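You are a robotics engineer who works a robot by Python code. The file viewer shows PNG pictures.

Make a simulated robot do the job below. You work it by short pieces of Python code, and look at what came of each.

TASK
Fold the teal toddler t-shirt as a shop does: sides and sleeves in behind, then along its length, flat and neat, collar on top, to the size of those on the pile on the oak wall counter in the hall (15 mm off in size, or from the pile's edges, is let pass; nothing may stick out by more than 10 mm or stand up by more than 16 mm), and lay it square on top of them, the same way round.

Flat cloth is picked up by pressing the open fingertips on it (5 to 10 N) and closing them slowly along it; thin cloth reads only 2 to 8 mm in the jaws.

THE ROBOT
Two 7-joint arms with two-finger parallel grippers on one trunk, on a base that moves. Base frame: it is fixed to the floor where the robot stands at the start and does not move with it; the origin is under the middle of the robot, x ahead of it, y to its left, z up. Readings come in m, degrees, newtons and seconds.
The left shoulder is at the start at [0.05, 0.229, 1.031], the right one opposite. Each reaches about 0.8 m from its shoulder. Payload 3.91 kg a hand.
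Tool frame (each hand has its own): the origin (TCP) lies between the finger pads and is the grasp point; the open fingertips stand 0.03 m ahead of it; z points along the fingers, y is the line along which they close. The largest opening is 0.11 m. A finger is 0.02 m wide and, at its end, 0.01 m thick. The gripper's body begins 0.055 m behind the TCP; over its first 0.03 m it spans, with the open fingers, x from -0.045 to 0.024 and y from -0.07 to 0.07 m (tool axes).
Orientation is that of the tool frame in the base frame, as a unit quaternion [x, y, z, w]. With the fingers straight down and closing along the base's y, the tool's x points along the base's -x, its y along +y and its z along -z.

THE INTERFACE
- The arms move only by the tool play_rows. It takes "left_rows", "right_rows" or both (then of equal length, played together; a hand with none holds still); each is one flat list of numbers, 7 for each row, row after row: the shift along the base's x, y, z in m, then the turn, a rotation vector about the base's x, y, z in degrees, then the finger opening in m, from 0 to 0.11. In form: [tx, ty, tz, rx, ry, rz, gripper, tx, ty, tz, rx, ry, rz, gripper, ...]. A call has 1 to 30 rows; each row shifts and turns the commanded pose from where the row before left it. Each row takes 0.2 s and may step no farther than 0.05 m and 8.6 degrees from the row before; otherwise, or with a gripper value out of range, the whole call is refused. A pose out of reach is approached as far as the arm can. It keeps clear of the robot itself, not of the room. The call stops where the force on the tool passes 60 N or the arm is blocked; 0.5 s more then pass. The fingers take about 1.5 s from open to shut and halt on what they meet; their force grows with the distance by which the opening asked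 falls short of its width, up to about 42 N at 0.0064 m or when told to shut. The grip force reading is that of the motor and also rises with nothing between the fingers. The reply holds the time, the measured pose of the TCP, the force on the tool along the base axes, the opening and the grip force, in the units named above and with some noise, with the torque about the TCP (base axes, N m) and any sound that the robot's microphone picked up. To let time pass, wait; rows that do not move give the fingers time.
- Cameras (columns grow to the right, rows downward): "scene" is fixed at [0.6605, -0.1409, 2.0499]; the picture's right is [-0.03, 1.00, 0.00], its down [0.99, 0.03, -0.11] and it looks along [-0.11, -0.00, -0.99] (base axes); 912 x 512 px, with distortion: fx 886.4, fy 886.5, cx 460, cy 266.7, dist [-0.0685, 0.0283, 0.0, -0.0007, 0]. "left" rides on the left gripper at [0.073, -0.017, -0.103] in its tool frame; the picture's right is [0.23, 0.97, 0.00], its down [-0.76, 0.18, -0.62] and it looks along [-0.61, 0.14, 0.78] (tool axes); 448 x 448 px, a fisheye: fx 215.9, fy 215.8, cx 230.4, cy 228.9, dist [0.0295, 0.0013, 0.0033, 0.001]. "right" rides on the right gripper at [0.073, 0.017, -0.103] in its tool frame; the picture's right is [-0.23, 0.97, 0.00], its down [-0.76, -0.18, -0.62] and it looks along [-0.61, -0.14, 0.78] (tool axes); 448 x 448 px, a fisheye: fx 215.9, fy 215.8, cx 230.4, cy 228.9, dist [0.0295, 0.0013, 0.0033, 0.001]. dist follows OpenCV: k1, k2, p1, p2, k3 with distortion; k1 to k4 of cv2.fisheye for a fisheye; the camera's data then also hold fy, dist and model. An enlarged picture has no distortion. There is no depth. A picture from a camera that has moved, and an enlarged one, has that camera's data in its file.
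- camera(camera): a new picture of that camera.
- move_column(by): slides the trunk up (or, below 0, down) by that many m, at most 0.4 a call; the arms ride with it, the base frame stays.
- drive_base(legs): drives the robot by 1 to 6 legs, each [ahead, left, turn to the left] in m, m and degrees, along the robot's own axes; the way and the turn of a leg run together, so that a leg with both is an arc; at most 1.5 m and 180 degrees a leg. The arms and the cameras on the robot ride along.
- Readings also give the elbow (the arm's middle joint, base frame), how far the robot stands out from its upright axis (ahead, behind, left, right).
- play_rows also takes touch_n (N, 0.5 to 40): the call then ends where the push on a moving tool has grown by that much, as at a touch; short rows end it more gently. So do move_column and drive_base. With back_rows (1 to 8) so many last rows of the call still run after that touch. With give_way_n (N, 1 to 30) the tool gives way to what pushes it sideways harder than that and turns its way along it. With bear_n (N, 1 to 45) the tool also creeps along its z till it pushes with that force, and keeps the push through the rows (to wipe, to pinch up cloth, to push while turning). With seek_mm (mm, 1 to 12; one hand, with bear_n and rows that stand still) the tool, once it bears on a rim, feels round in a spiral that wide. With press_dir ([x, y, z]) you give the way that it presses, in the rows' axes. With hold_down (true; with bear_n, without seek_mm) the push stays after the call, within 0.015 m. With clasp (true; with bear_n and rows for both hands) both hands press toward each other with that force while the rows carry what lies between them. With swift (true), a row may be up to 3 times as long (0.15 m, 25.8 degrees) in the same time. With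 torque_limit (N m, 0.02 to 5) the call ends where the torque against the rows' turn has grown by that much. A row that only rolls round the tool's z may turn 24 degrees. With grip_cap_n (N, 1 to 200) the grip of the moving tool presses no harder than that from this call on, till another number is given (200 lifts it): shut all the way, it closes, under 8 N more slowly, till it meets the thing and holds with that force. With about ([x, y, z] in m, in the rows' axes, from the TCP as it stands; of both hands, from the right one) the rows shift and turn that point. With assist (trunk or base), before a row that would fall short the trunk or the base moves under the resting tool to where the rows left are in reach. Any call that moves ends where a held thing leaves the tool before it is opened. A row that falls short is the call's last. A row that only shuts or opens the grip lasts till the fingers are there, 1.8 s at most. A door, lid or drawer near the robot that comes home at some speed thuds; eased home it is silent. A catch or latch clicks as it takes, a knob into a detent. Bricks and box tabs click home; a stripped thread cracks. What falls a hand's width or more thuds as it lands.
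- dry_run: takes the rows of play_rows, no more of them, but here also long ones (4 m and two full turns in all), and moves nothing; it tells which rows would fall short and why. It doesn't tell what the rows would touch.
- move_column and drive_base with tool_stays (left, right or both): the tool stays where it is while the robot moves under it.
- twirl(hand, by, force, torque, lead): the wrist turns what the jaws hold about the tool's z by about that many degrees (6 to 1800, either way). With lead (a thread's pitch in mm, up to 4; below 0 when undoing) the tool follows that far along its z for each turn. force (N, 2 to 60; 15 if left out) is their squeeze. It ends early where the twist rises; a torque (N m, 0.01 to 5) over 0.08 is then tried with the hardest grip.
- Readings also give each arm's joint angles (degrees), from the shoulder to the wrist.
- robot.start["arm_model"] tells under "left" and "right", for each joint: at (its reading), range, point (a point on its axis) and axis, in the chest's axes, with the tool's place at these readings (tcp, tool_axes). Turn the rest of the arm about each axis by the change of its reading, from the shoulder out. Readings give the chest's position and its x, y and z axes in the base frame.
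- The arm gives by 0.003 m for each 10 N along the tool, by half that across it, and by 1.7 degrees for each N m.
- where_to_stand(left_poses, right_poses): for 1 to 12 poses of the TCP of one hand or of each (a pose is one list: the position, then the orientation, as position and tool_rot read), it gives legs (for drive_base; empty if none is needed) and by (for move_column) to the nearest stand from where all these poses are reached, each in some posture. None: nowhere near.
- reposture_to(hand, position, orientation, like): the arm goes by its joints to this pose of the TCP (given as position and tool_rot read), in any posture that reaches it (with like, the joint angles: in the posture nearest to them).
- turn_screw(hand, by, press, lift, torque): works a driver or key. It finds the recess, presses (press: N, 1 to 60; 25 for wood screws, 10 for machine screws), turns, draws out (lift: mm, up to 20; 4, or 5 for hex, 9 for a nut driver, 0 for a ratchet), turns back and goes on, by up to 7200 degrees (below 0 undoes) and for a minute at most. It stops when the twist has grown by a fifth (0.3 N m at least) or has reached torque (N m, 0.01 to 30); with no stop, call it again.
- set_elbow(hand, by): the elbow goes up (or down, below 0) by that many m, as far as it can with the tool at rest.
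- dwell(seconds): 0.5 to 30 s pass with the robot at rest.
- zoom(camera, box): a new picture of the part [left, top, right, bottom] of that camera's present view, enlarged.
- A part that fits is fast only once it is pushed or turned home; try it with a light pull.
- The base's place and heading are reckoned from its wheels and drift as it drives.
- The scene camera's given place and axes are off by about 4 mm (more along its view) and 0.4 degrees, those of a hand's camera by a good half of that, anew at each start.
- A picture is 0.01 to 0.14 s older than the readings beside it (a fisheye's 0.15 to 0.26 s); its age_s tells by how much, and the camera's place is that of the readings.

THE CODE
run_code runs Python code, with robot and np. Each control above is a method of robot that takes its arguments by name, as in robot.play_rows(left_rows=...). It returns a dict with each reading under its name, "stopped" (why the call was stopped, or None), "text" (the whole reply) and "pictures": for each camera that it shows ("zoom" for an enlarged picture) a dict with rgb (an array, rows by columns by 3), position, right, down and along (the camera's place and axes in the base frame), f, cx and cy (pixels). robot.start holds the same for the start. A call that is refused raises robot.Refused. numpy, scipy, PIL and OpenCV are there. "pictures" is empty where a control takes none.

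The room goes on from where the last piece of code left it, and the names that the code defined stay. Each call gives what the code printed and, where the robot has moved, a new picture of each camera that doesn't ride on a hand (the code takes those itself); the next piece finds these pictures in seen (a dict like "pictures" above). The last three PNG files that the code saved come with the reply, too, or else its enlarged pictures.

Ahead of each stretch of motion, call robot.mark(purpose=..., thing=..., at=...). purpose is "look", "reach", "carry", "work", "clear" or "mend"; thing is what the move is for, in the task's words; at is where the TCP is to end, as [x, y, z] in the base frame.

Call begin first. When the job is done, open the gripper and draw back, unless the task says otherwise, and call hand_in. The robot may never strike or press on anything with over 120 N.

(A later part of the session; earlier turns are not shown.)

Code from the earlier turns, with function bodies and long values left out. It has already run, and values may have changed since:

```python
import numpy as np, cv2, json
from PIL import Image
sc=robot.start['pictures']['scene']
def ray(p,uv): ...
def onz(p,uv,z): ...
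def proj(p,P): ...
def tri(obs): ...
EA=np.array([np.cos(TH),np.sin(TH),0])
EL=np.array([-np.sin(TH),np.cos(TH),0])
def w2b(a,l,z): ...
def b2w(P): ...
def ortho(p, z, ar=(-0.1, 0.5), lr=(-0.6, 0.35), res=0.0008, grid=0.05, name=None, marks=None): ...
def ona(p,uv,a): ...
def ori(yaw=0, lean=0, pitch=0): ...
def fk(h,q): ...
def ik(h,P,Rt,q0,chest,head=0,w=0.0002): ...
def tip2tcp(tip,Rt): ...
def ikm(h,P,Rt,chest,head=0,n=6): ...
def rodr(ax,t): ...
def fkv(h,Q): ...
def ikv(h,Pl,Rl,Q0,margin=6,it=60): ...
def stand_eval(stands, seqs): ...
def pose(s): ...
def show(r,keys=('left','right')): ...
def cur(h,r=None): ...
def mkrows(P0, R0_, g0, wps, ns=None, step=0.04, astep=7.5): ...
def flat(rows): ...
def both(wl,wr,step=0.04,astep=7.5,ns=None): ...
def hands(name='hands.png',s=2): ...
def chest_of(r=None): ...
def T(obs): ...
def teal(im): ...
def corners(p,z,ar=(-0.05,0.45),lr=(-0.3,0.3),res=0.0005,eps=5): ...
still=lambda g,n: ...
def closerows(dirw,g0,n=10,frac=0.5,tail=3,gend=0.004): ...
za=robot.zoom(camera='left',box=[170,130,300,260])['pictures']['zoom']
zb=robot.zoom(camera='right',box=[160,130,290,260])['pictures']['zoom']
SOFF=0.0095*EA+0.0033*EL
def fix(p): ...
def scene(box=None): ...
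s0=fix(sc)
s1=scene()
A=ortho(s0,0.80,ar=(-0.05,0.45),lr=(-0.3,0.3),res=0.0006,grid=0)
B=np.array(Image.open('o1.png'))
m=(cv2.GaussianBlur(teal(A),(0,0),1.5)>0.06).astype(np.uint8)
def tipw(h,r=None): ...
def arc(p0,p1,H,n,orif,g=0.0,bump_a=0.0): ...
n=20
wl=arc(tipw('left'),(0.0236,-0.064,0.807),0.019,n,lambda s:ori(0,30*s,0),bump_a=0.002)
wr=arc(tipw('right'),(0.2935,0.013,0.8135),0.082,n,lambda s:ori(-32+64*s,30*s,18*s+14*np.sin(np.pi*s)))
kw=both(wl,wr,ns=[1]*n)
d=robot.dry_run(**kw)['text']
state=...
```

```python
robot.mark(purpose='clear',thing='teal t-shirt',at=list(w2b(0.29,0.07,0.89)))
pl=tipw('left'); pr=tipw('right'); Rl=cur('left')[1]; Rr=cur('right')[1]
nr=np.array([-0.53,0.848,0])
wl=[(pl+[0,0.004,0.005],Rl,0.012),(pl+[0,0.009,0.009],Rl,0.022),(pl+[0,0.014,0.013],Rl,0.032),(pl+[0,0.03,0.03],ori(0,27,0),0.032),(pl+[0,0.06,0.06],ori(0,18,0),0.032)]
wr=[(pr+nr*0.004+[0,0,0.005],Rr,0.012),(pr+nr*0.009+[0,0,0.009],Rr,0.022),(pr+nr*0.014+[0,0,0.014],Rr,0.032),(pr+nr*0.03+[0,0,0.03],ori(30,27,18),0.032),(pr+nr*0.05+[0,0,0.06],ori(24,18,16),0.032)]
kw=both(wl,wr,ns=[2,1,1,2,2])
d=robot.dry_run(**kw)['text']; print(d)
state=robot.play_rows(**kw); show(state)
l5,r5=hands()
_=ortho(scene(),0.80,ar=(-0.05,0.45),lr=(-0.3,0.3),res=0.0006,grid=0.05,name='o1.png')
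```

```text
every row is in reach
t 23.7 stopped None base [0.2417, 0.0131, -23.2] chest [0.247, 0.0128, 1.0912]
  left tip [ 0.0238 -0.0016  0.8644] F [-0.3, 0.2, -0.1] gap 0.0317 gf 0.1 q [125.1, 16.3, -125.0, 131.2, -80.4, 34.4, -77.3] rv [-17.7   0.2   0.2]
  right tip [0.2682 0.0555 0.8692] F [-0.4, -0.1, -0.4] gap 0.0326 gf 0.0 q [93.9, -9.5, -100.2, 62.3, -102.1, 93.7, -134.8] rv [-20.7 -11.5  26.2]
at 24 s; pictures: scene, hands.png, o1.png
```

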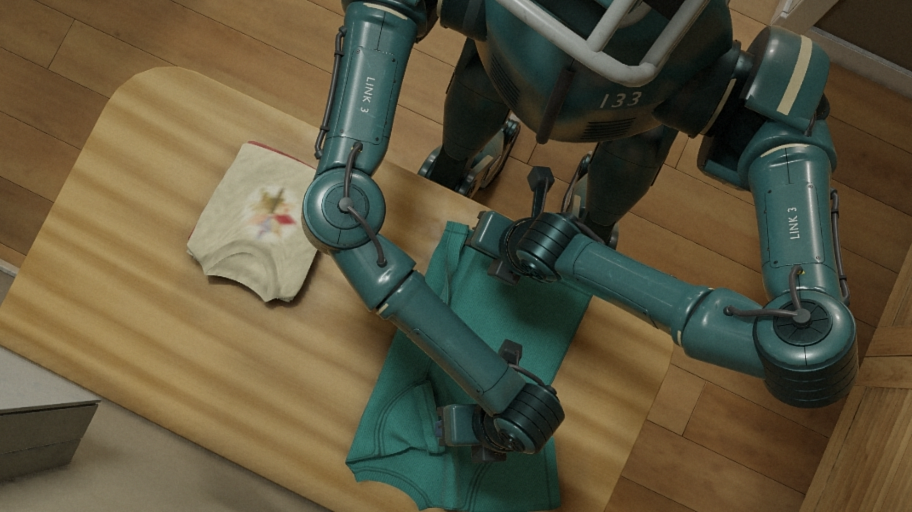

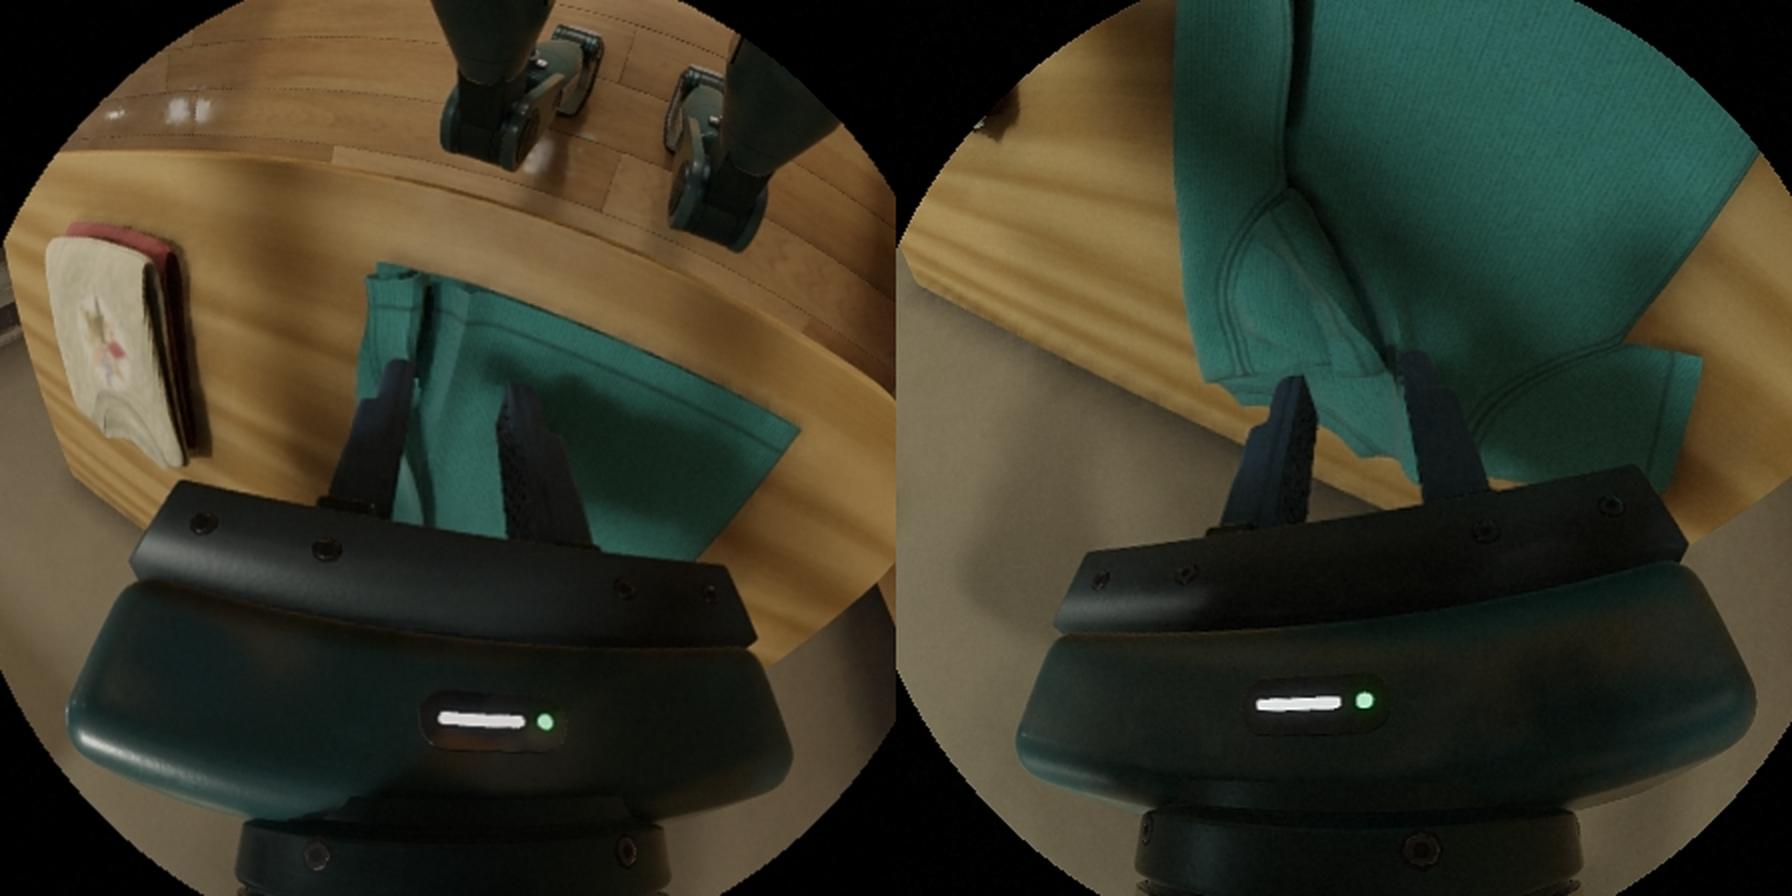

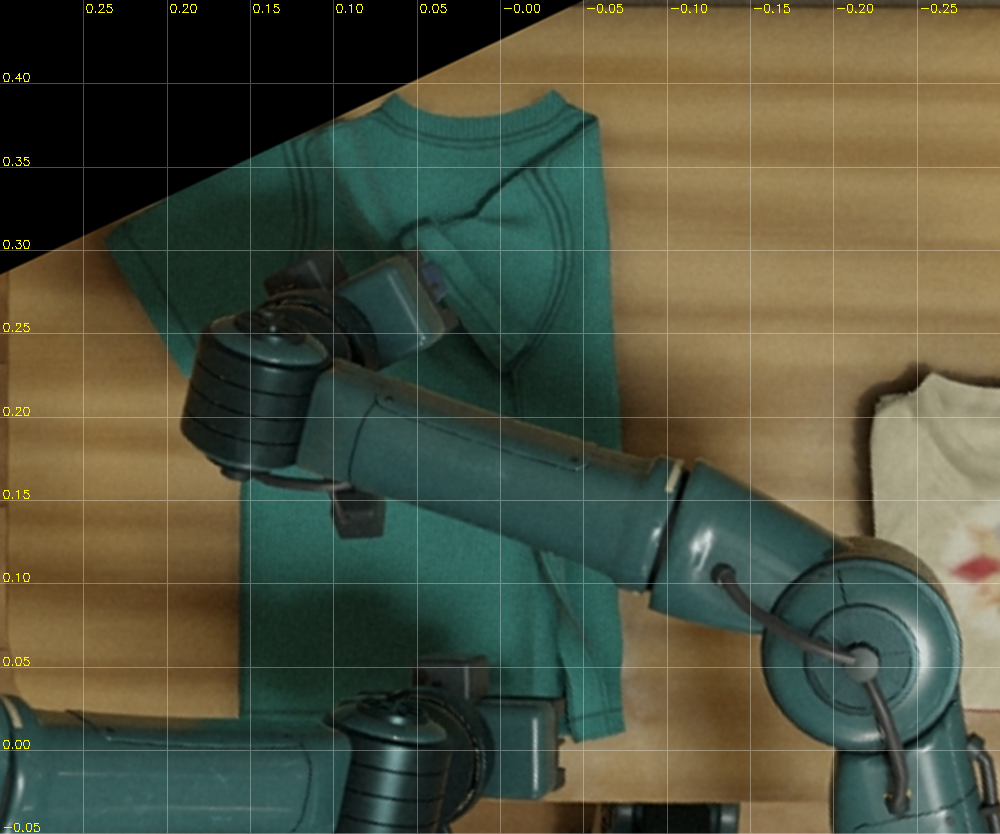

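```python
za=robot.zoom(camera='left',box=[150,110,290,270])['pictures']['zoom']; zb=robot.zoom(camera='right',box=[120,70,300,260])['pictures']['zoom']
Image.fromarray(np.hstack([za['rgb'],zb['rgb']])).resize((1600,800),Image.LANCZOS).save('zz.png')
Image.fromarray(scene([320,360,520,512])['rgb']).save('s1.png')
Image.fromarray(scene([380,200,560,340])['rgb']).save('s2.png')
```

```text
at 24 s; pictures: zz.png, s1.png, s2.png
```

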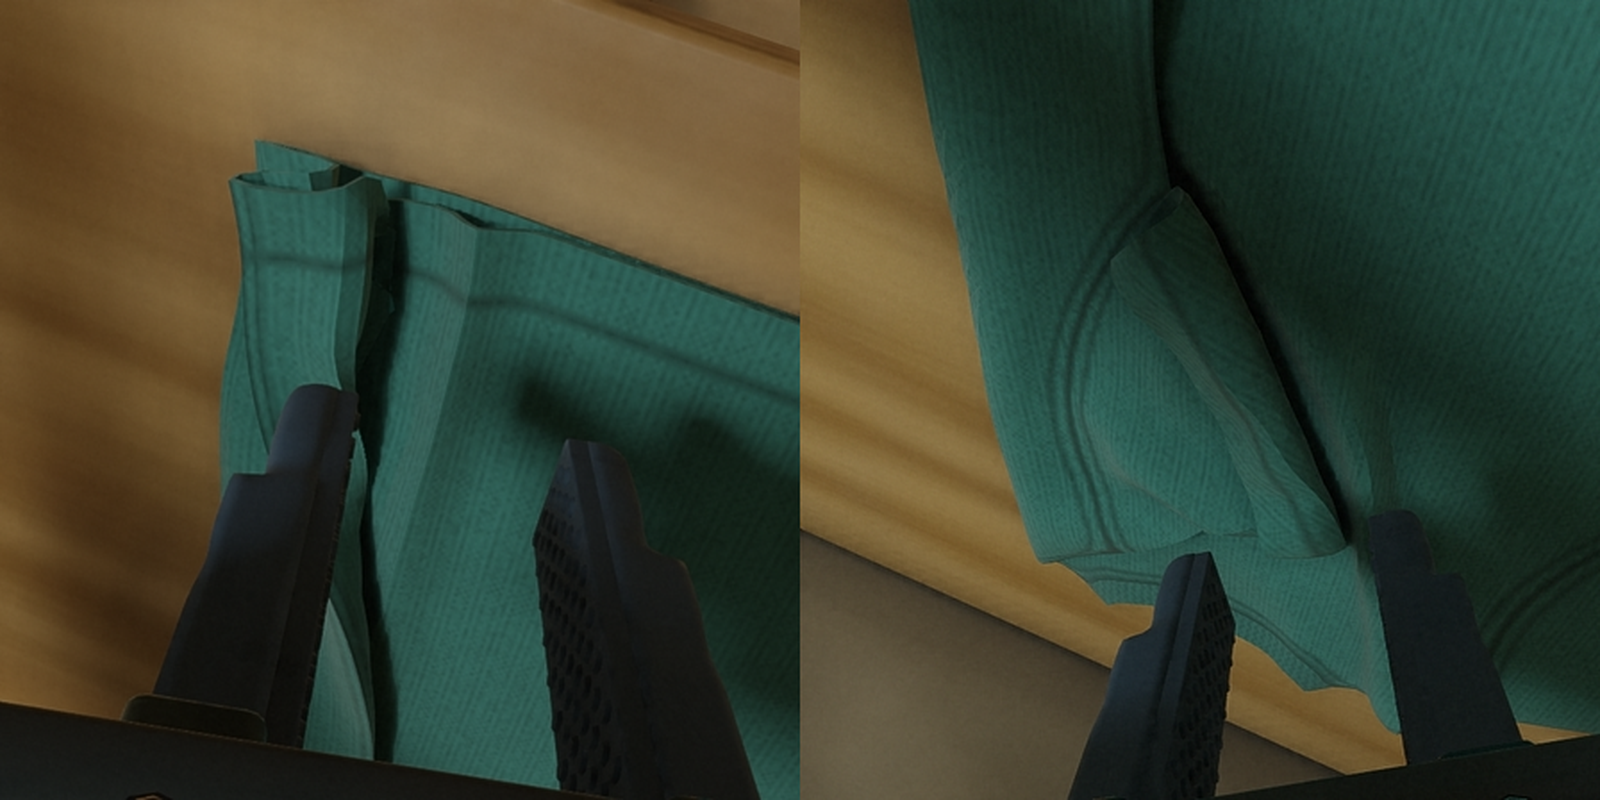

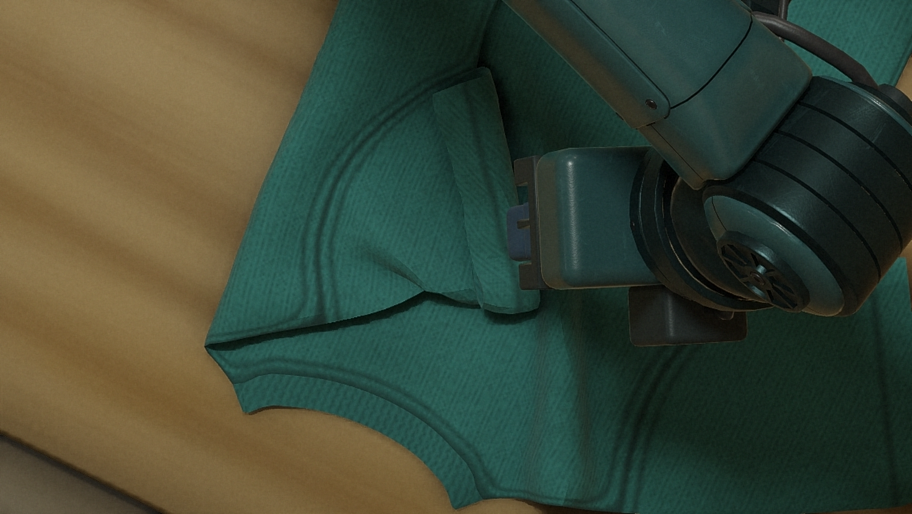

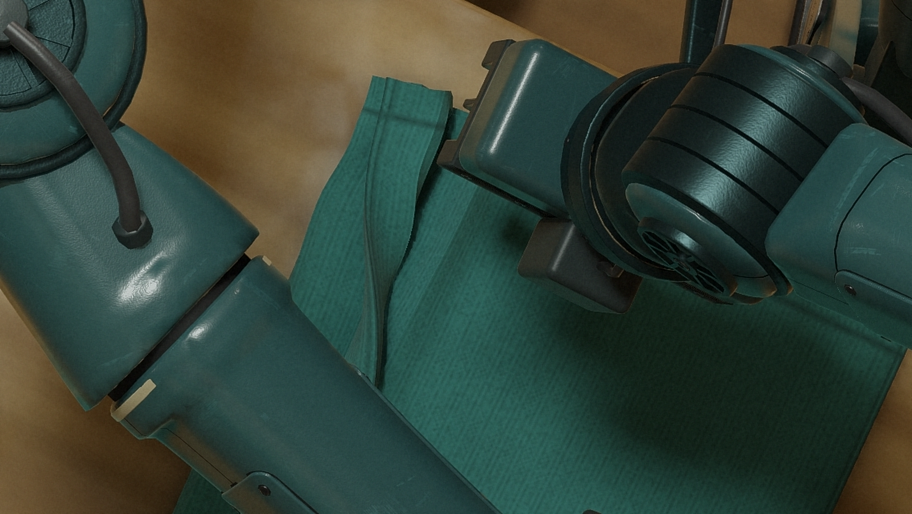

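```python
l5z=za; r5z=zb
wl=[((0.046,-0.088,0.83),ori(90,0,0),0.032)]
wr=[((0.295,-0.012,0.835),ori(-55,0,0),0.040)]
kw=both(wl,wr,astep=8.2)
kw2=both(wl+[((0.046,-0.088,0.805),ori(90,0,0),0.032),((0.046,0.0,0.805),ori(90,0,0),0.032)],wr+[((0.295,-0.012,0.81),ori(-55,0,0),0.040),((0.25,0.06,0.81),ori(-55,0,0),0.040)],astep=8.2)
d=robot.dry_run(**kw2)['text']; print(d)
if 'every row' in d:
    robot.mark(purpose='mend',thing='teal t-shirt: turned-back hem corner and cuff',at=list(w2b(0.046,-0.088,0.86)))
    state=robot.play_rows(**kw); show(state)
    l6,r6=hands()
    za=robot.zoom(camera='left',box=[150,120,320,290])['pictures']['zoom']; zb=robot.zoom(camera='right',box=[130,90,310,270])['pictures']['zoom']
    Image.fromarray(np.hstack([za['rgb'],zb['rgb']])).resize((1792,896),Image.LANCZOS).save('zz.png')
```

```text
every row is in reach
t 26.8 stopped None base [0.2417, 0.0131, -23.2] chest [0.2469, 0.0127, 1.0912]
  left tip [ 0.0456 -0.088   0.8284] F [-0.1, -0.1, 0.0] gap 0.0317 gf 0.1 q [120.6, -12.8, -121.5, 102.8, -62.1, 50.3, 6.5] rv [-0.  -0.5 90. ]
  right tip [ 0.2943 -0.0118  0.835 ] F [0.0, 0.3, -0.1] gap 0.0406 gf 0.1 q [85.7, 6.5, -89.7, 59.7, -93.4, 88.0, -71.8] rv [ -0.3   0.2 -54.7]
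at 27 s; pictures: scene, hands.png, zz.png
```

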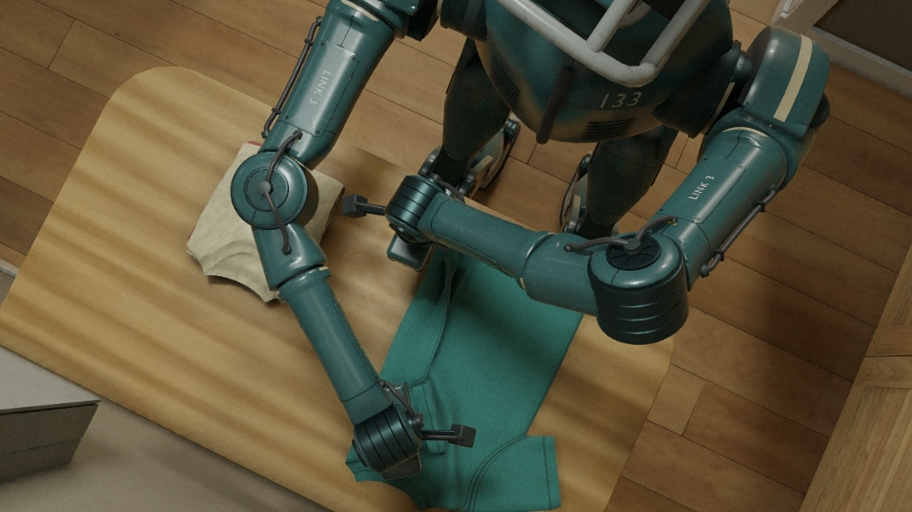

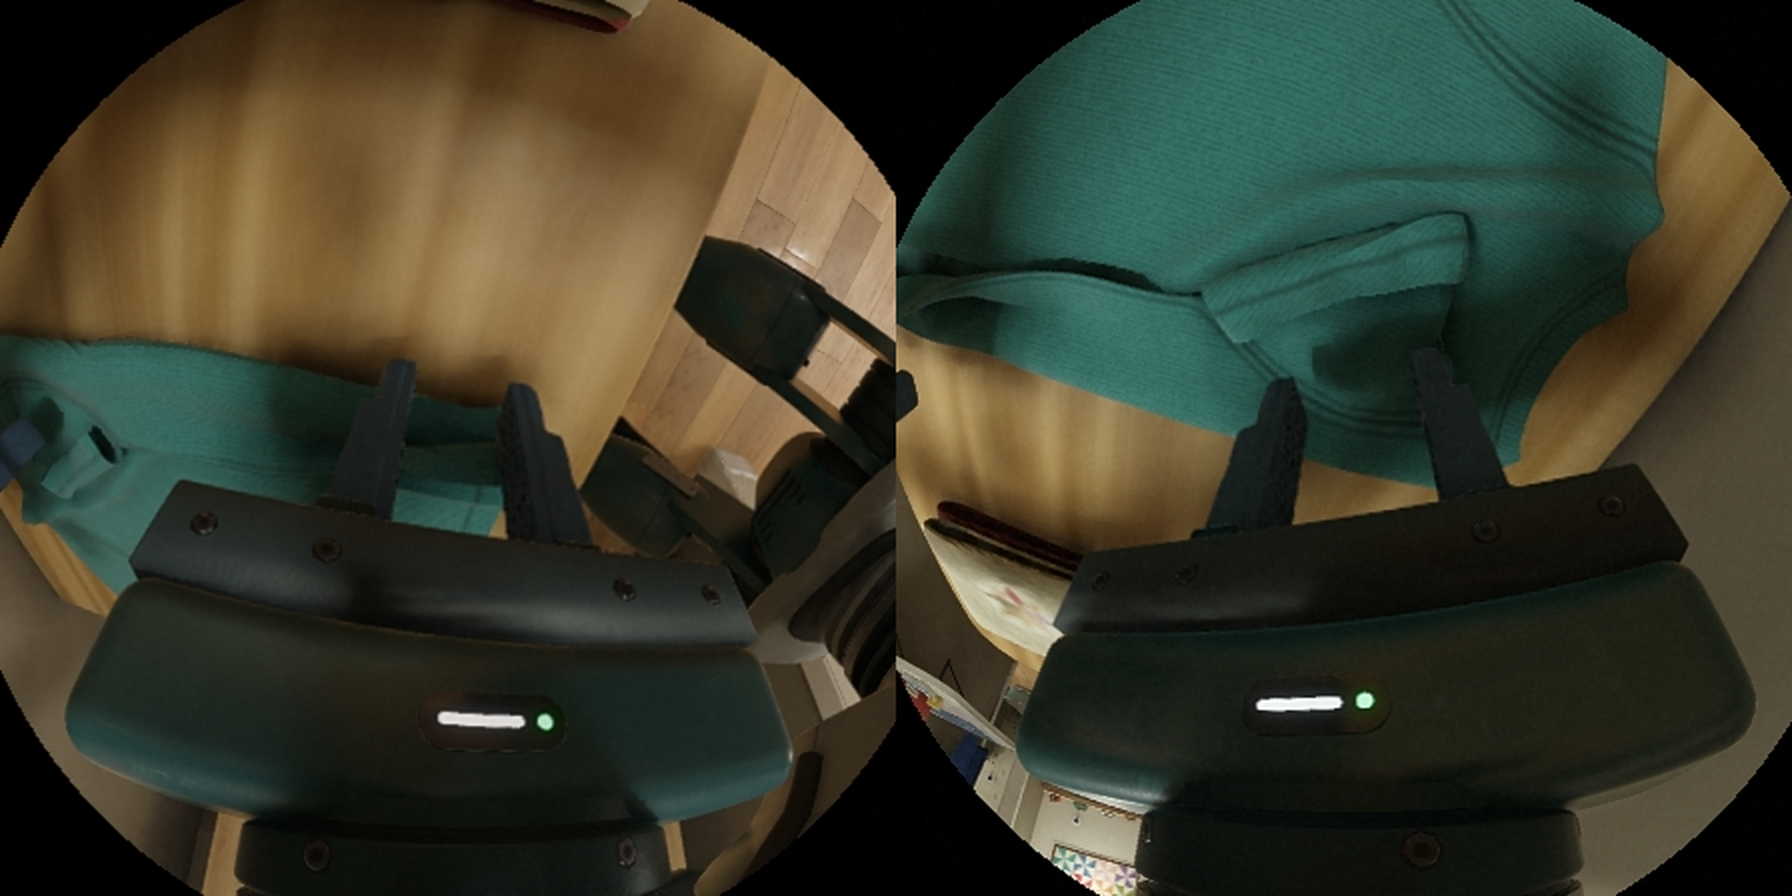

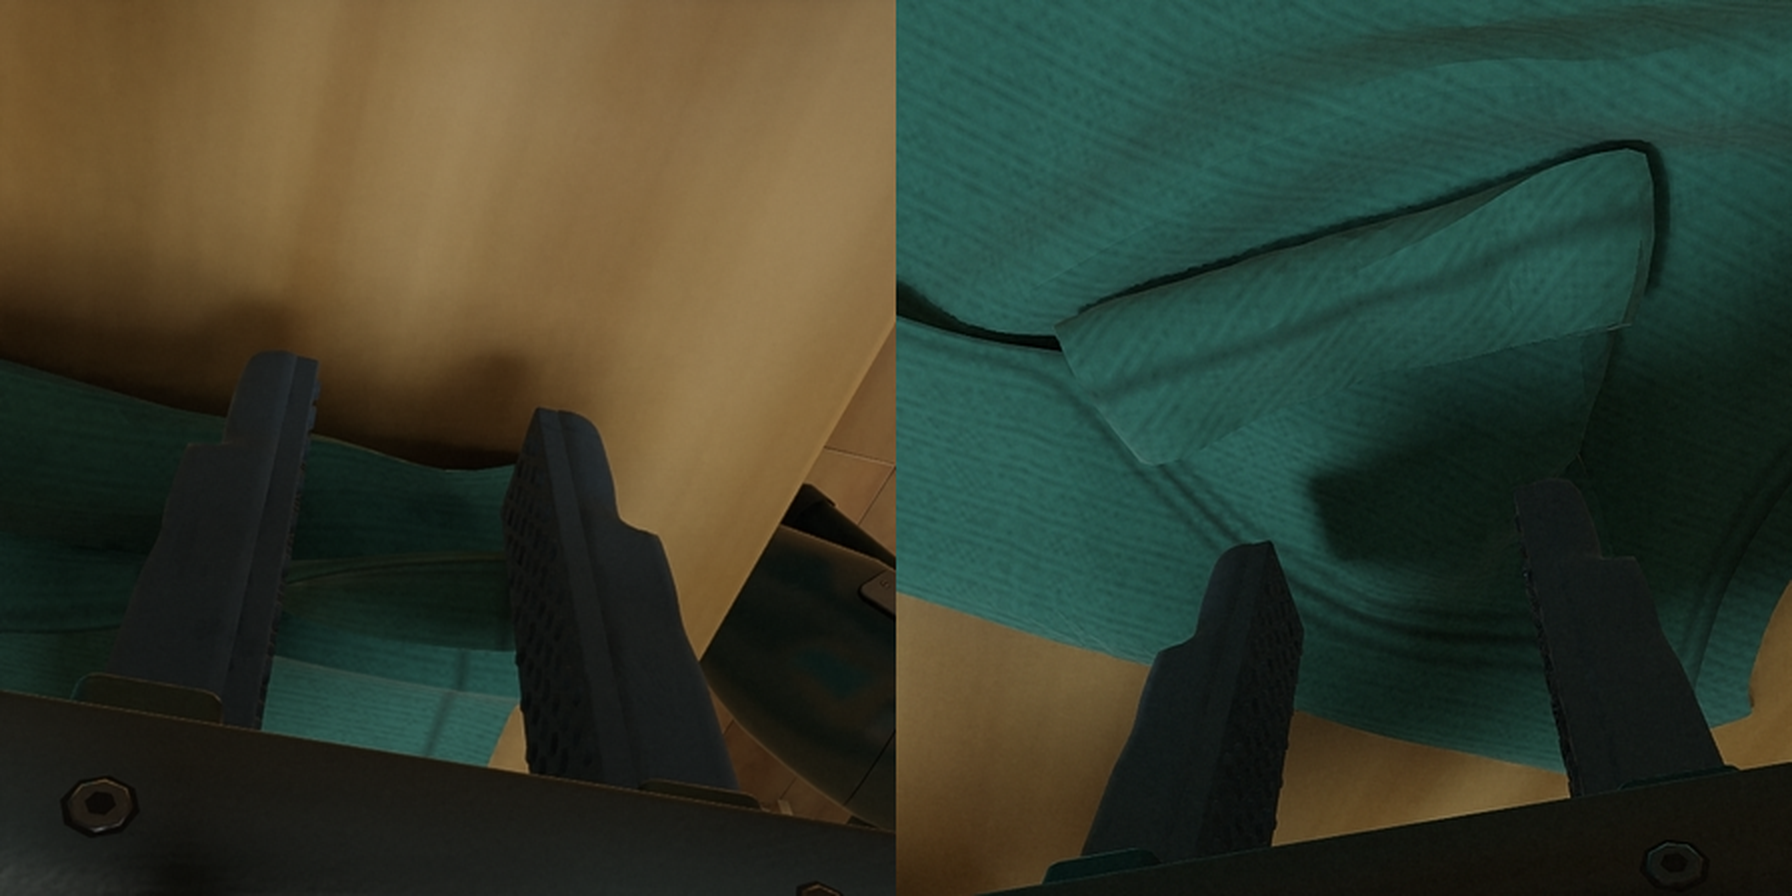

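```python
l6z=za; r6z=zb
def sZ(p,uv,S): 
    k=p['rgb'].shape[0]/S; return ((uv[0]+0.5)*k-0.5,(uv[1]+0.5)*k-0.5)
for n,u5,u6 in(('cuff inner',(310,261),(261,464)),('cuff tip',(463,549),(736,325)),('roll near',(379,187),(159,324)),('roll far',(548,548),(750,150)),('top edge bump',(405,533),(683,457))):
    print(n,T([(r5z,sZ(r5z,u5,800)),(r6z,sZ(r6z,u6,896))]))
for n,u6 in(('e1',(503,557)),('e2',(400,558)),('e3',(292,568)),('fold',(450,470)),('fold2',(330,438))):
    print(n)
    for zz in(0.800,0.805,0.810,0.815,0.82,0.825):
        X=onz(l6z,sZ(l6z,u6,896),zz); print('  ',b2w(X)[0],np.round(proj(l5z,X)[0]*800/448))
print('armpit',T([(r5,((1288-896)/2,186/2)),(r6,((1200-896)/2,293/2))]))
print('shoulder',T([(r5,((1204-896)/2,381/2)),(r6,((1519-896)/2,461/2))]))
```

```text
cuff inner (array([ 0.2486, -0.0198,  0.8134]), [array([-0.4, -0.1]), array([ 0.2, -0.4])])
cuff tip (array([0.316 , 0.0342, 0.8168]), [array([1.1, 0.5]), array([-1.4,  2. ])])
roll near (array([ 0.2274, -0.002 ,  0.8133]), [array([-0.1, -0. ]), array([ 0.1, -0.1])])
roll far (array([0.3065, 0.0577, 0.812 ]), [array([-1.5, -0.9]), array([ 2.1, -3.2])])
top edge bump (array([0.3191, 0.0128, 0.8168]), [array([-1.5, -0.5]), array([ 1.3, -2.2])])
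e1
   [ 0.019  -0.0455  0.8   ] [359. 239.]
   [ 0.0204 -0.0491  0.805 ] [333. 246.]
   [ 0.0217 -0.0527  0.81  ] [307. 252.]
   [ 0.023  -0.0563  0.815 ] [280. 259.]
   [ 0.0243 -0.0598  0.82  ] [252. 266.]
   [ 0.0257 -0.0634  0.825 ] [223. 273.]
e2
   [ 0.0394 -0.0404  0.8   ] [364. 337.]
   [ 0.0401 -0.0441  0.805 ] [340. 341.]
   [ 0.0408 -0.0479  0.81  ] [315. 346.]
   [ 0.0415 -0.0516  0.815 ] [289. 350.]
   [ 0.0422 -0.0554  0.82  ] [263. 355.]
   [ 0.0429 -0.0591  0.825 ] [235. 360.]
e3
   [ 0.0605 -0.0327  0.8   ] [379. 430.]
   [ 0.0606 -0.0367  0.805 ] [355. 433.]
   [ 0.0606 -0.0407  0.81  ] [331. 436.]
   [ 0.0607 -0.0447  0.815 ] [307. 438.]
   [ 0.0607 -0.0486  0.82  ] [281. 441.]
   [ 0.0608 -0.0526  0.825 ] [254. 444.]
fold
   [ 0.0346 -0.0632  0.8   ] [275. 283.]
   [ 0.0355 -0.0663  0.805 ] [252. 289.]
   [ 0.0363 -0.0693  0.81  ] [228. 294.]
   [ 0.0372 -0.0723  0.815 ] [204. 300.]
   [ 0.038  -0.0754  0.82  ] [179. 305.]
   [ 0.0389 -0.0784  0.825 ] [153. 311.]
fold2
   [ 0.0581 -0.0649  0.8   ] [257. 376.]
   [ 0.0583 -0.0678  0.805 ] [236. 379.]
   [ 0.0584 -0.0708  0.81  ] [214. 383.]
   [ 0.0585 -0.0738  0.815 ] [192. 387.]
   [ 0.0586 -0.0768  0.82  ] [168. 391.]
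   [ 0.0587 -0.0798  0.825 ] [144. 395.]
armpit (array([ 0.2275, -0.0053,  0.812 ]), [array([-0.4, -0.1]), array([ 0.2, -0.4])])
shoulder (array([ 0.3941, -0.0532,  0.7961]), [array([9.1, 5.2]), array([-11. ,   8.7])])
at 27 s; pictures: none, as the robot has not moved
```

```python
nr=np.array([-0.61,0.79,0]); p0=np.array([0.2943,-0.0118,0.8105])
wl=[((0.046,-0.083,0.8155),ori(90,0,0),0.032),((0.046,-0.045,0.8145),ori(90,0,0),0.032)]
wr=[(p0,ori(-53,0,0),0.040),(p0+nr*0.04,ori(-53,0,0),0.040)]
kw=both(wl,wr,ns=[3,6])
robot.mark(purpose='mend',thing='teal t-shirt: stroke the hem corner and cuff flat',at=list(w2b(0.046,-0.015,0.844)))
state=robot.play_rows(**kw); show(state)
def zz(bl=[150,120,320,290],br=[130,90,310,270],name='zz.png'):
    za=robot.zoom(camera='left',box=bl)['pictures']['zoom']; zb=robot.zoom(camera='right',box=br)['pictures']['zoom']
    Image.fromarray(np.hstack([za['rgb'],zb['rgb']])).resize((1792,896),Image.LANCZOS).save(name); return za,zb
za,zb=zz([130,100,330,300],[120,80,320,280])
```

```text
t 29.0 stopped None base [0.2417, 0.0131, -23.2] chest [0.2469, 0.013, 1.09]
  left tip [ 0.0461 -0.045   0.8152] F [-0.4, 0.1, 0.2] gap 0.0317 gf 0.1 q [118.9, -5.5, -123.8, 110.7, -69.5, 48.1, 9.2] rv [-0.3  0.3 90. ]
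  right tip [0.2699 0.0201 0.8109] F [0.3, -0.1, 0.1] gap 0.0406 gf 0.0 q [83.6, 4.1, -91.1, 63.1, -95.2, 85.6, -67.3] rv [  0.2  -0.2 -53.2]
at 29 s; pictures: scene, zz.png
```

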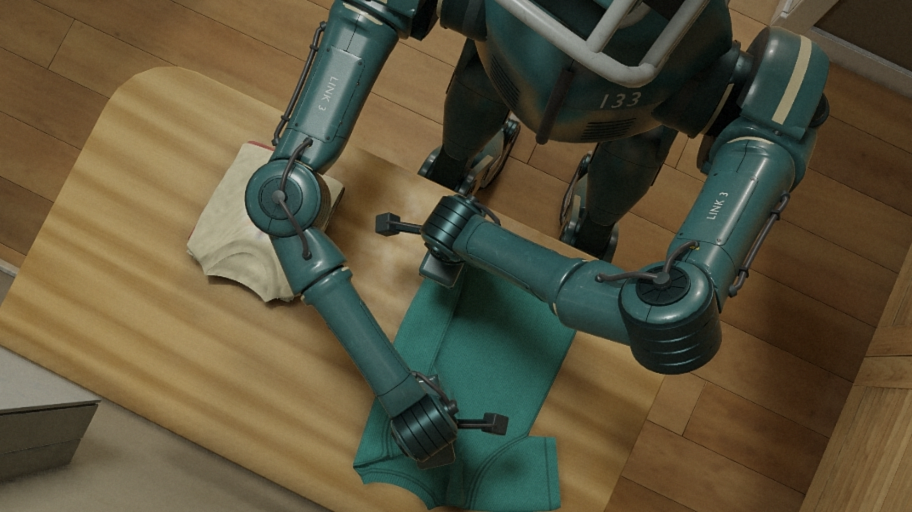

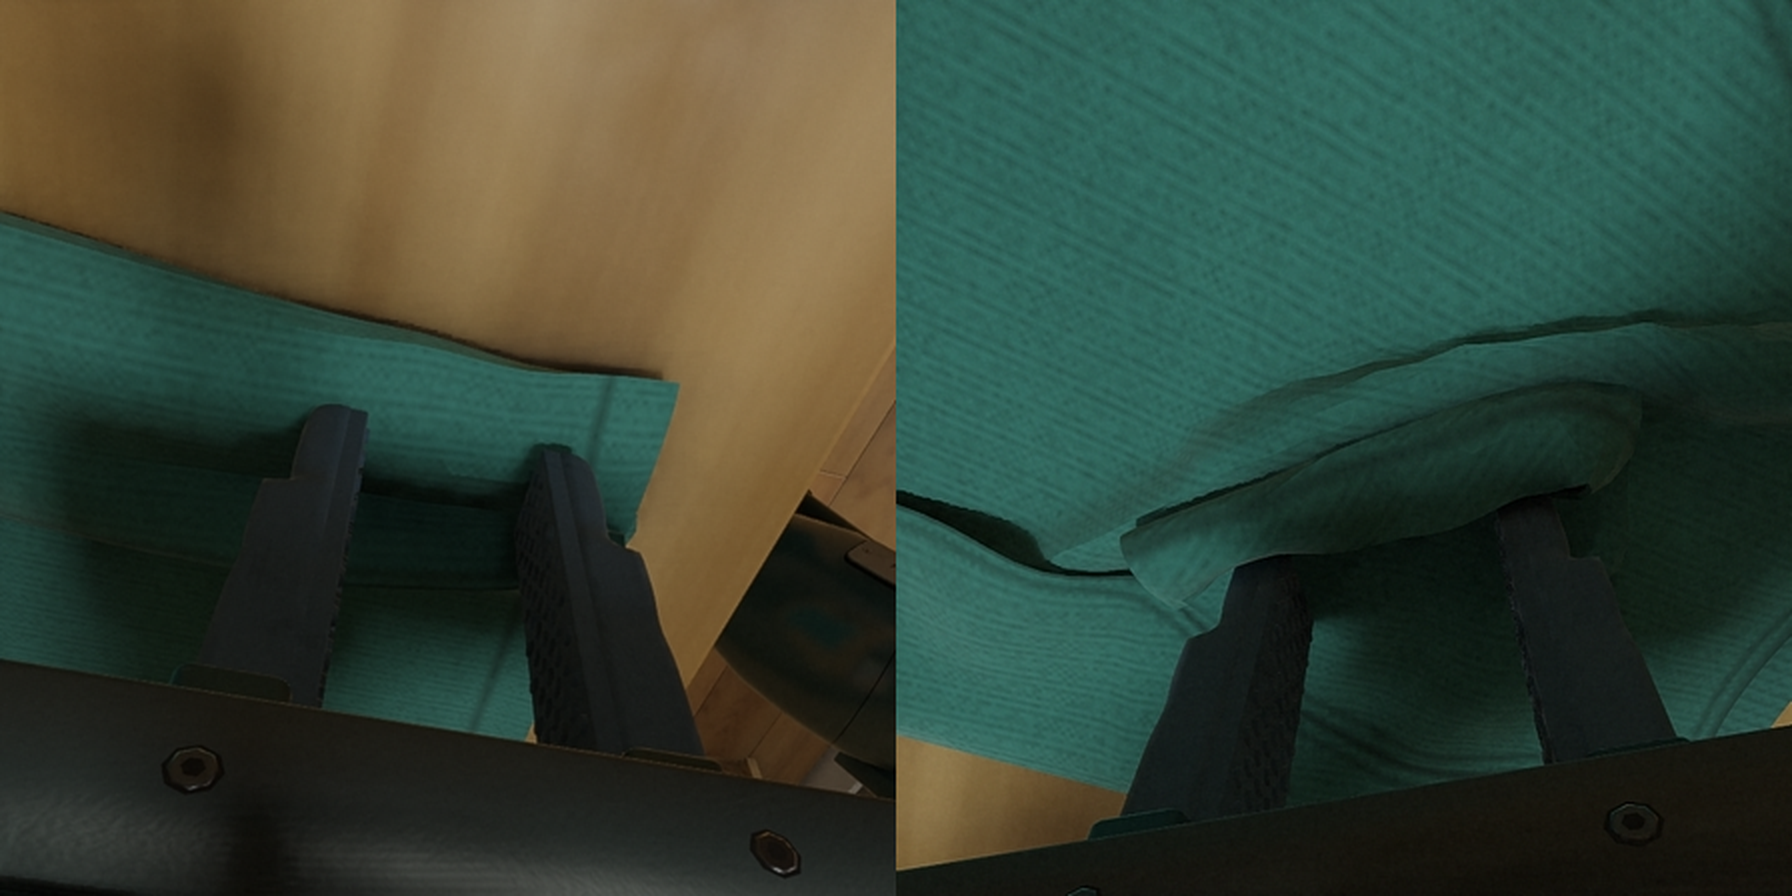

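```python
p1=p0+nr*0.04
wl=[((0.046,-0.03,0.8135),ori(90,0,0),0.032),((0.046,-0.015,0.8135),ori(90,0,0),0.032),((0.046,-0.0,0.83),ori(90,0,0),0.032)]
wr=[(p1+nr*0.006+[0,0,0.012],ori(-53,0,0),0.040),(p1+nr*0.02+[0,0,0.019],ori(-53,0,0),0.040),(p1+nr*0.04+[0,0,0.019],ori(-53,0,0),0.040)]
kw=both(wl,wr,ns=[3,3,3])
state=robot.play_rows(**kw); show(state)
za,zb=zz([130,100,330,300],[120,80,320,280])
```

```text
t 31.4 stopped None base [0.2417, 0.0131, -23.2] chest [0.2469, 0.0129, 1.09]
  left tip [ 0.0458 -0.0003  0.8295] F [-0.2, -0.3, -0.1] gap 0.0317 gf 0.0 q [122.0, 2.1, -125.3, 118.0, -70.4, 48.1, 7.6] rv [ 0.2  0.3 90. ]
  right tip [0.2458 0.0511 0.8292] F [0.0, 0.1, -0.1] gap 0.0406 gf 0.1 q [85.1, 1.3, -90.4, 66.0, -94.4, 87.4, -62.3] rv [  0.1  -0.1 -52.7]
at 31 s; pictures: scene, zz.png
```

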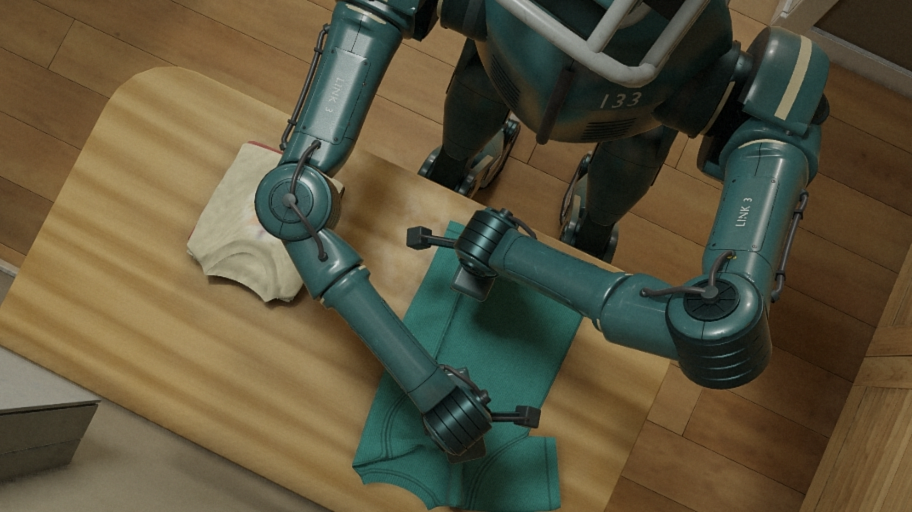

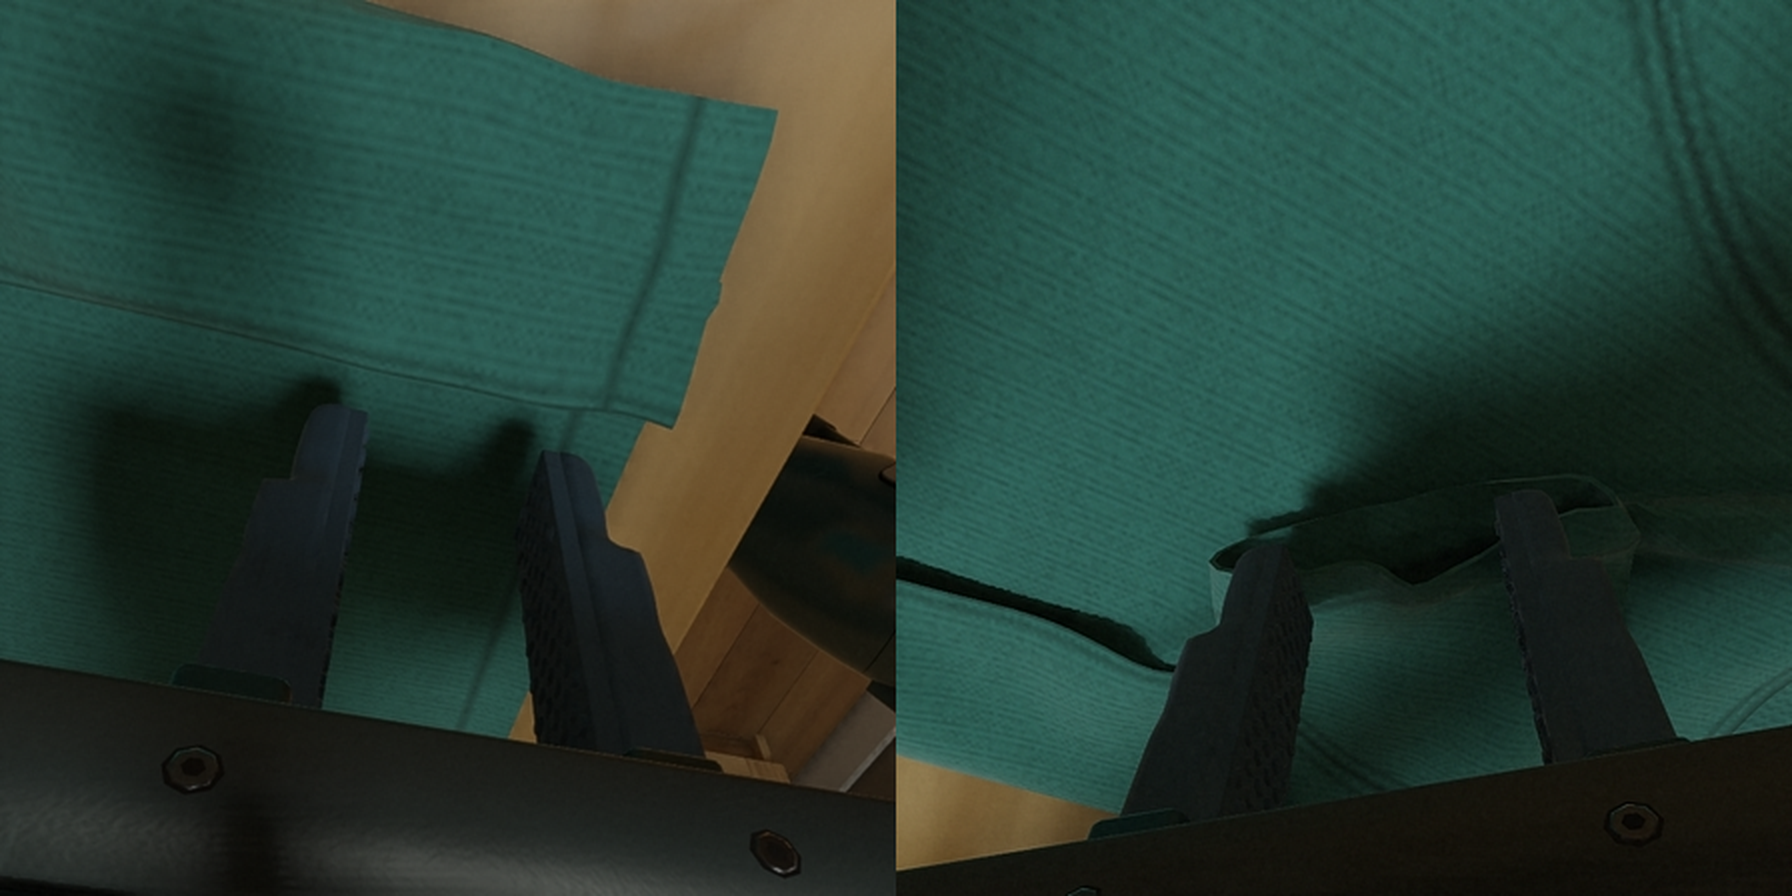

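```python
wl=[((0.05,0.10,0.87),ori(75,0,0),0.022),((0.13,0.24,0.88),ori(55,0,0),0.022),((0.25,0.235,0.86),ori(38,0,0),0.022),((0.28,0.212,0.84),ori(32,0,0),0.022)]
wr=[((0.22,0.02,0.875),ori(-42,0,0),0.022),((0.14,0.0,0.885),ori(-25,0,0),0.022),((0.05,0.07,0.87),ori(-8,0,0),0.022),((0.035,0.14,0.84),ori(0,0,0),0.022)]
kw=both(wl,wr,step=0.035)
d=robot.dry_run(**kw)['text']; print(d)
if 'every row' in d:
    robot.mark(purpose='reach',thing='left sleeve and hem corner of the teal t-shirt',at=list(w2b(0.28,0.212,0.87)))
    state=robot.play_rows(**kw); show(state)
    l7,r7=hands()
    s2=scene()
    _=ortho(s2,0.803,ar=(-0.05,0.45),lr=(-0.3,0.3),res=0.0006,grid=0.05,name='o1.png')
    A=ortho(l7,0.802,ar=(0.18,0.38),lr=(0.05,0.30),res=0.0003,grid=0.01,name='a.png');B=ortho(r7,0.799,ar=(-0.05,0.15),lr=(-0.05,0.2),res=0.0003,grid=0.01,name='b.png')
    Image.fromarray(np.hstack([np.array(Image.open('a.png')),np.array(Image.open('b.png'))])).save('o2.png')
    import os; os.remove('a.png'); os.remove('b.png')
```

```text
every row is in reach
t 35.1 stopped None base [0.2417, 0.0131, -23.2] chest [0.2472, 0.0127, 1.0913]
  left tip [0.28   0.2116 0.8398] F [-0.4, 0.1, 0.5] gap 0.0218 gf 0.0 q [104.2, 33.4, -118.7, 81.0, -74.7, 71.6, -106.0] rv [-0.  -0.5 32. ]
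  right tip [0.0341 0.14   0.8398] F [0.0, 0.2, 0.0] gap 0.0224 gf 0.1 q [85.4, -9.5, -92.1, 94.9, -94.2, 89.2, -75.1] rv [-0.3  0.4 -0.2]
at 35 s; pictures: scene, hands.png, o1.png, o2.png
```

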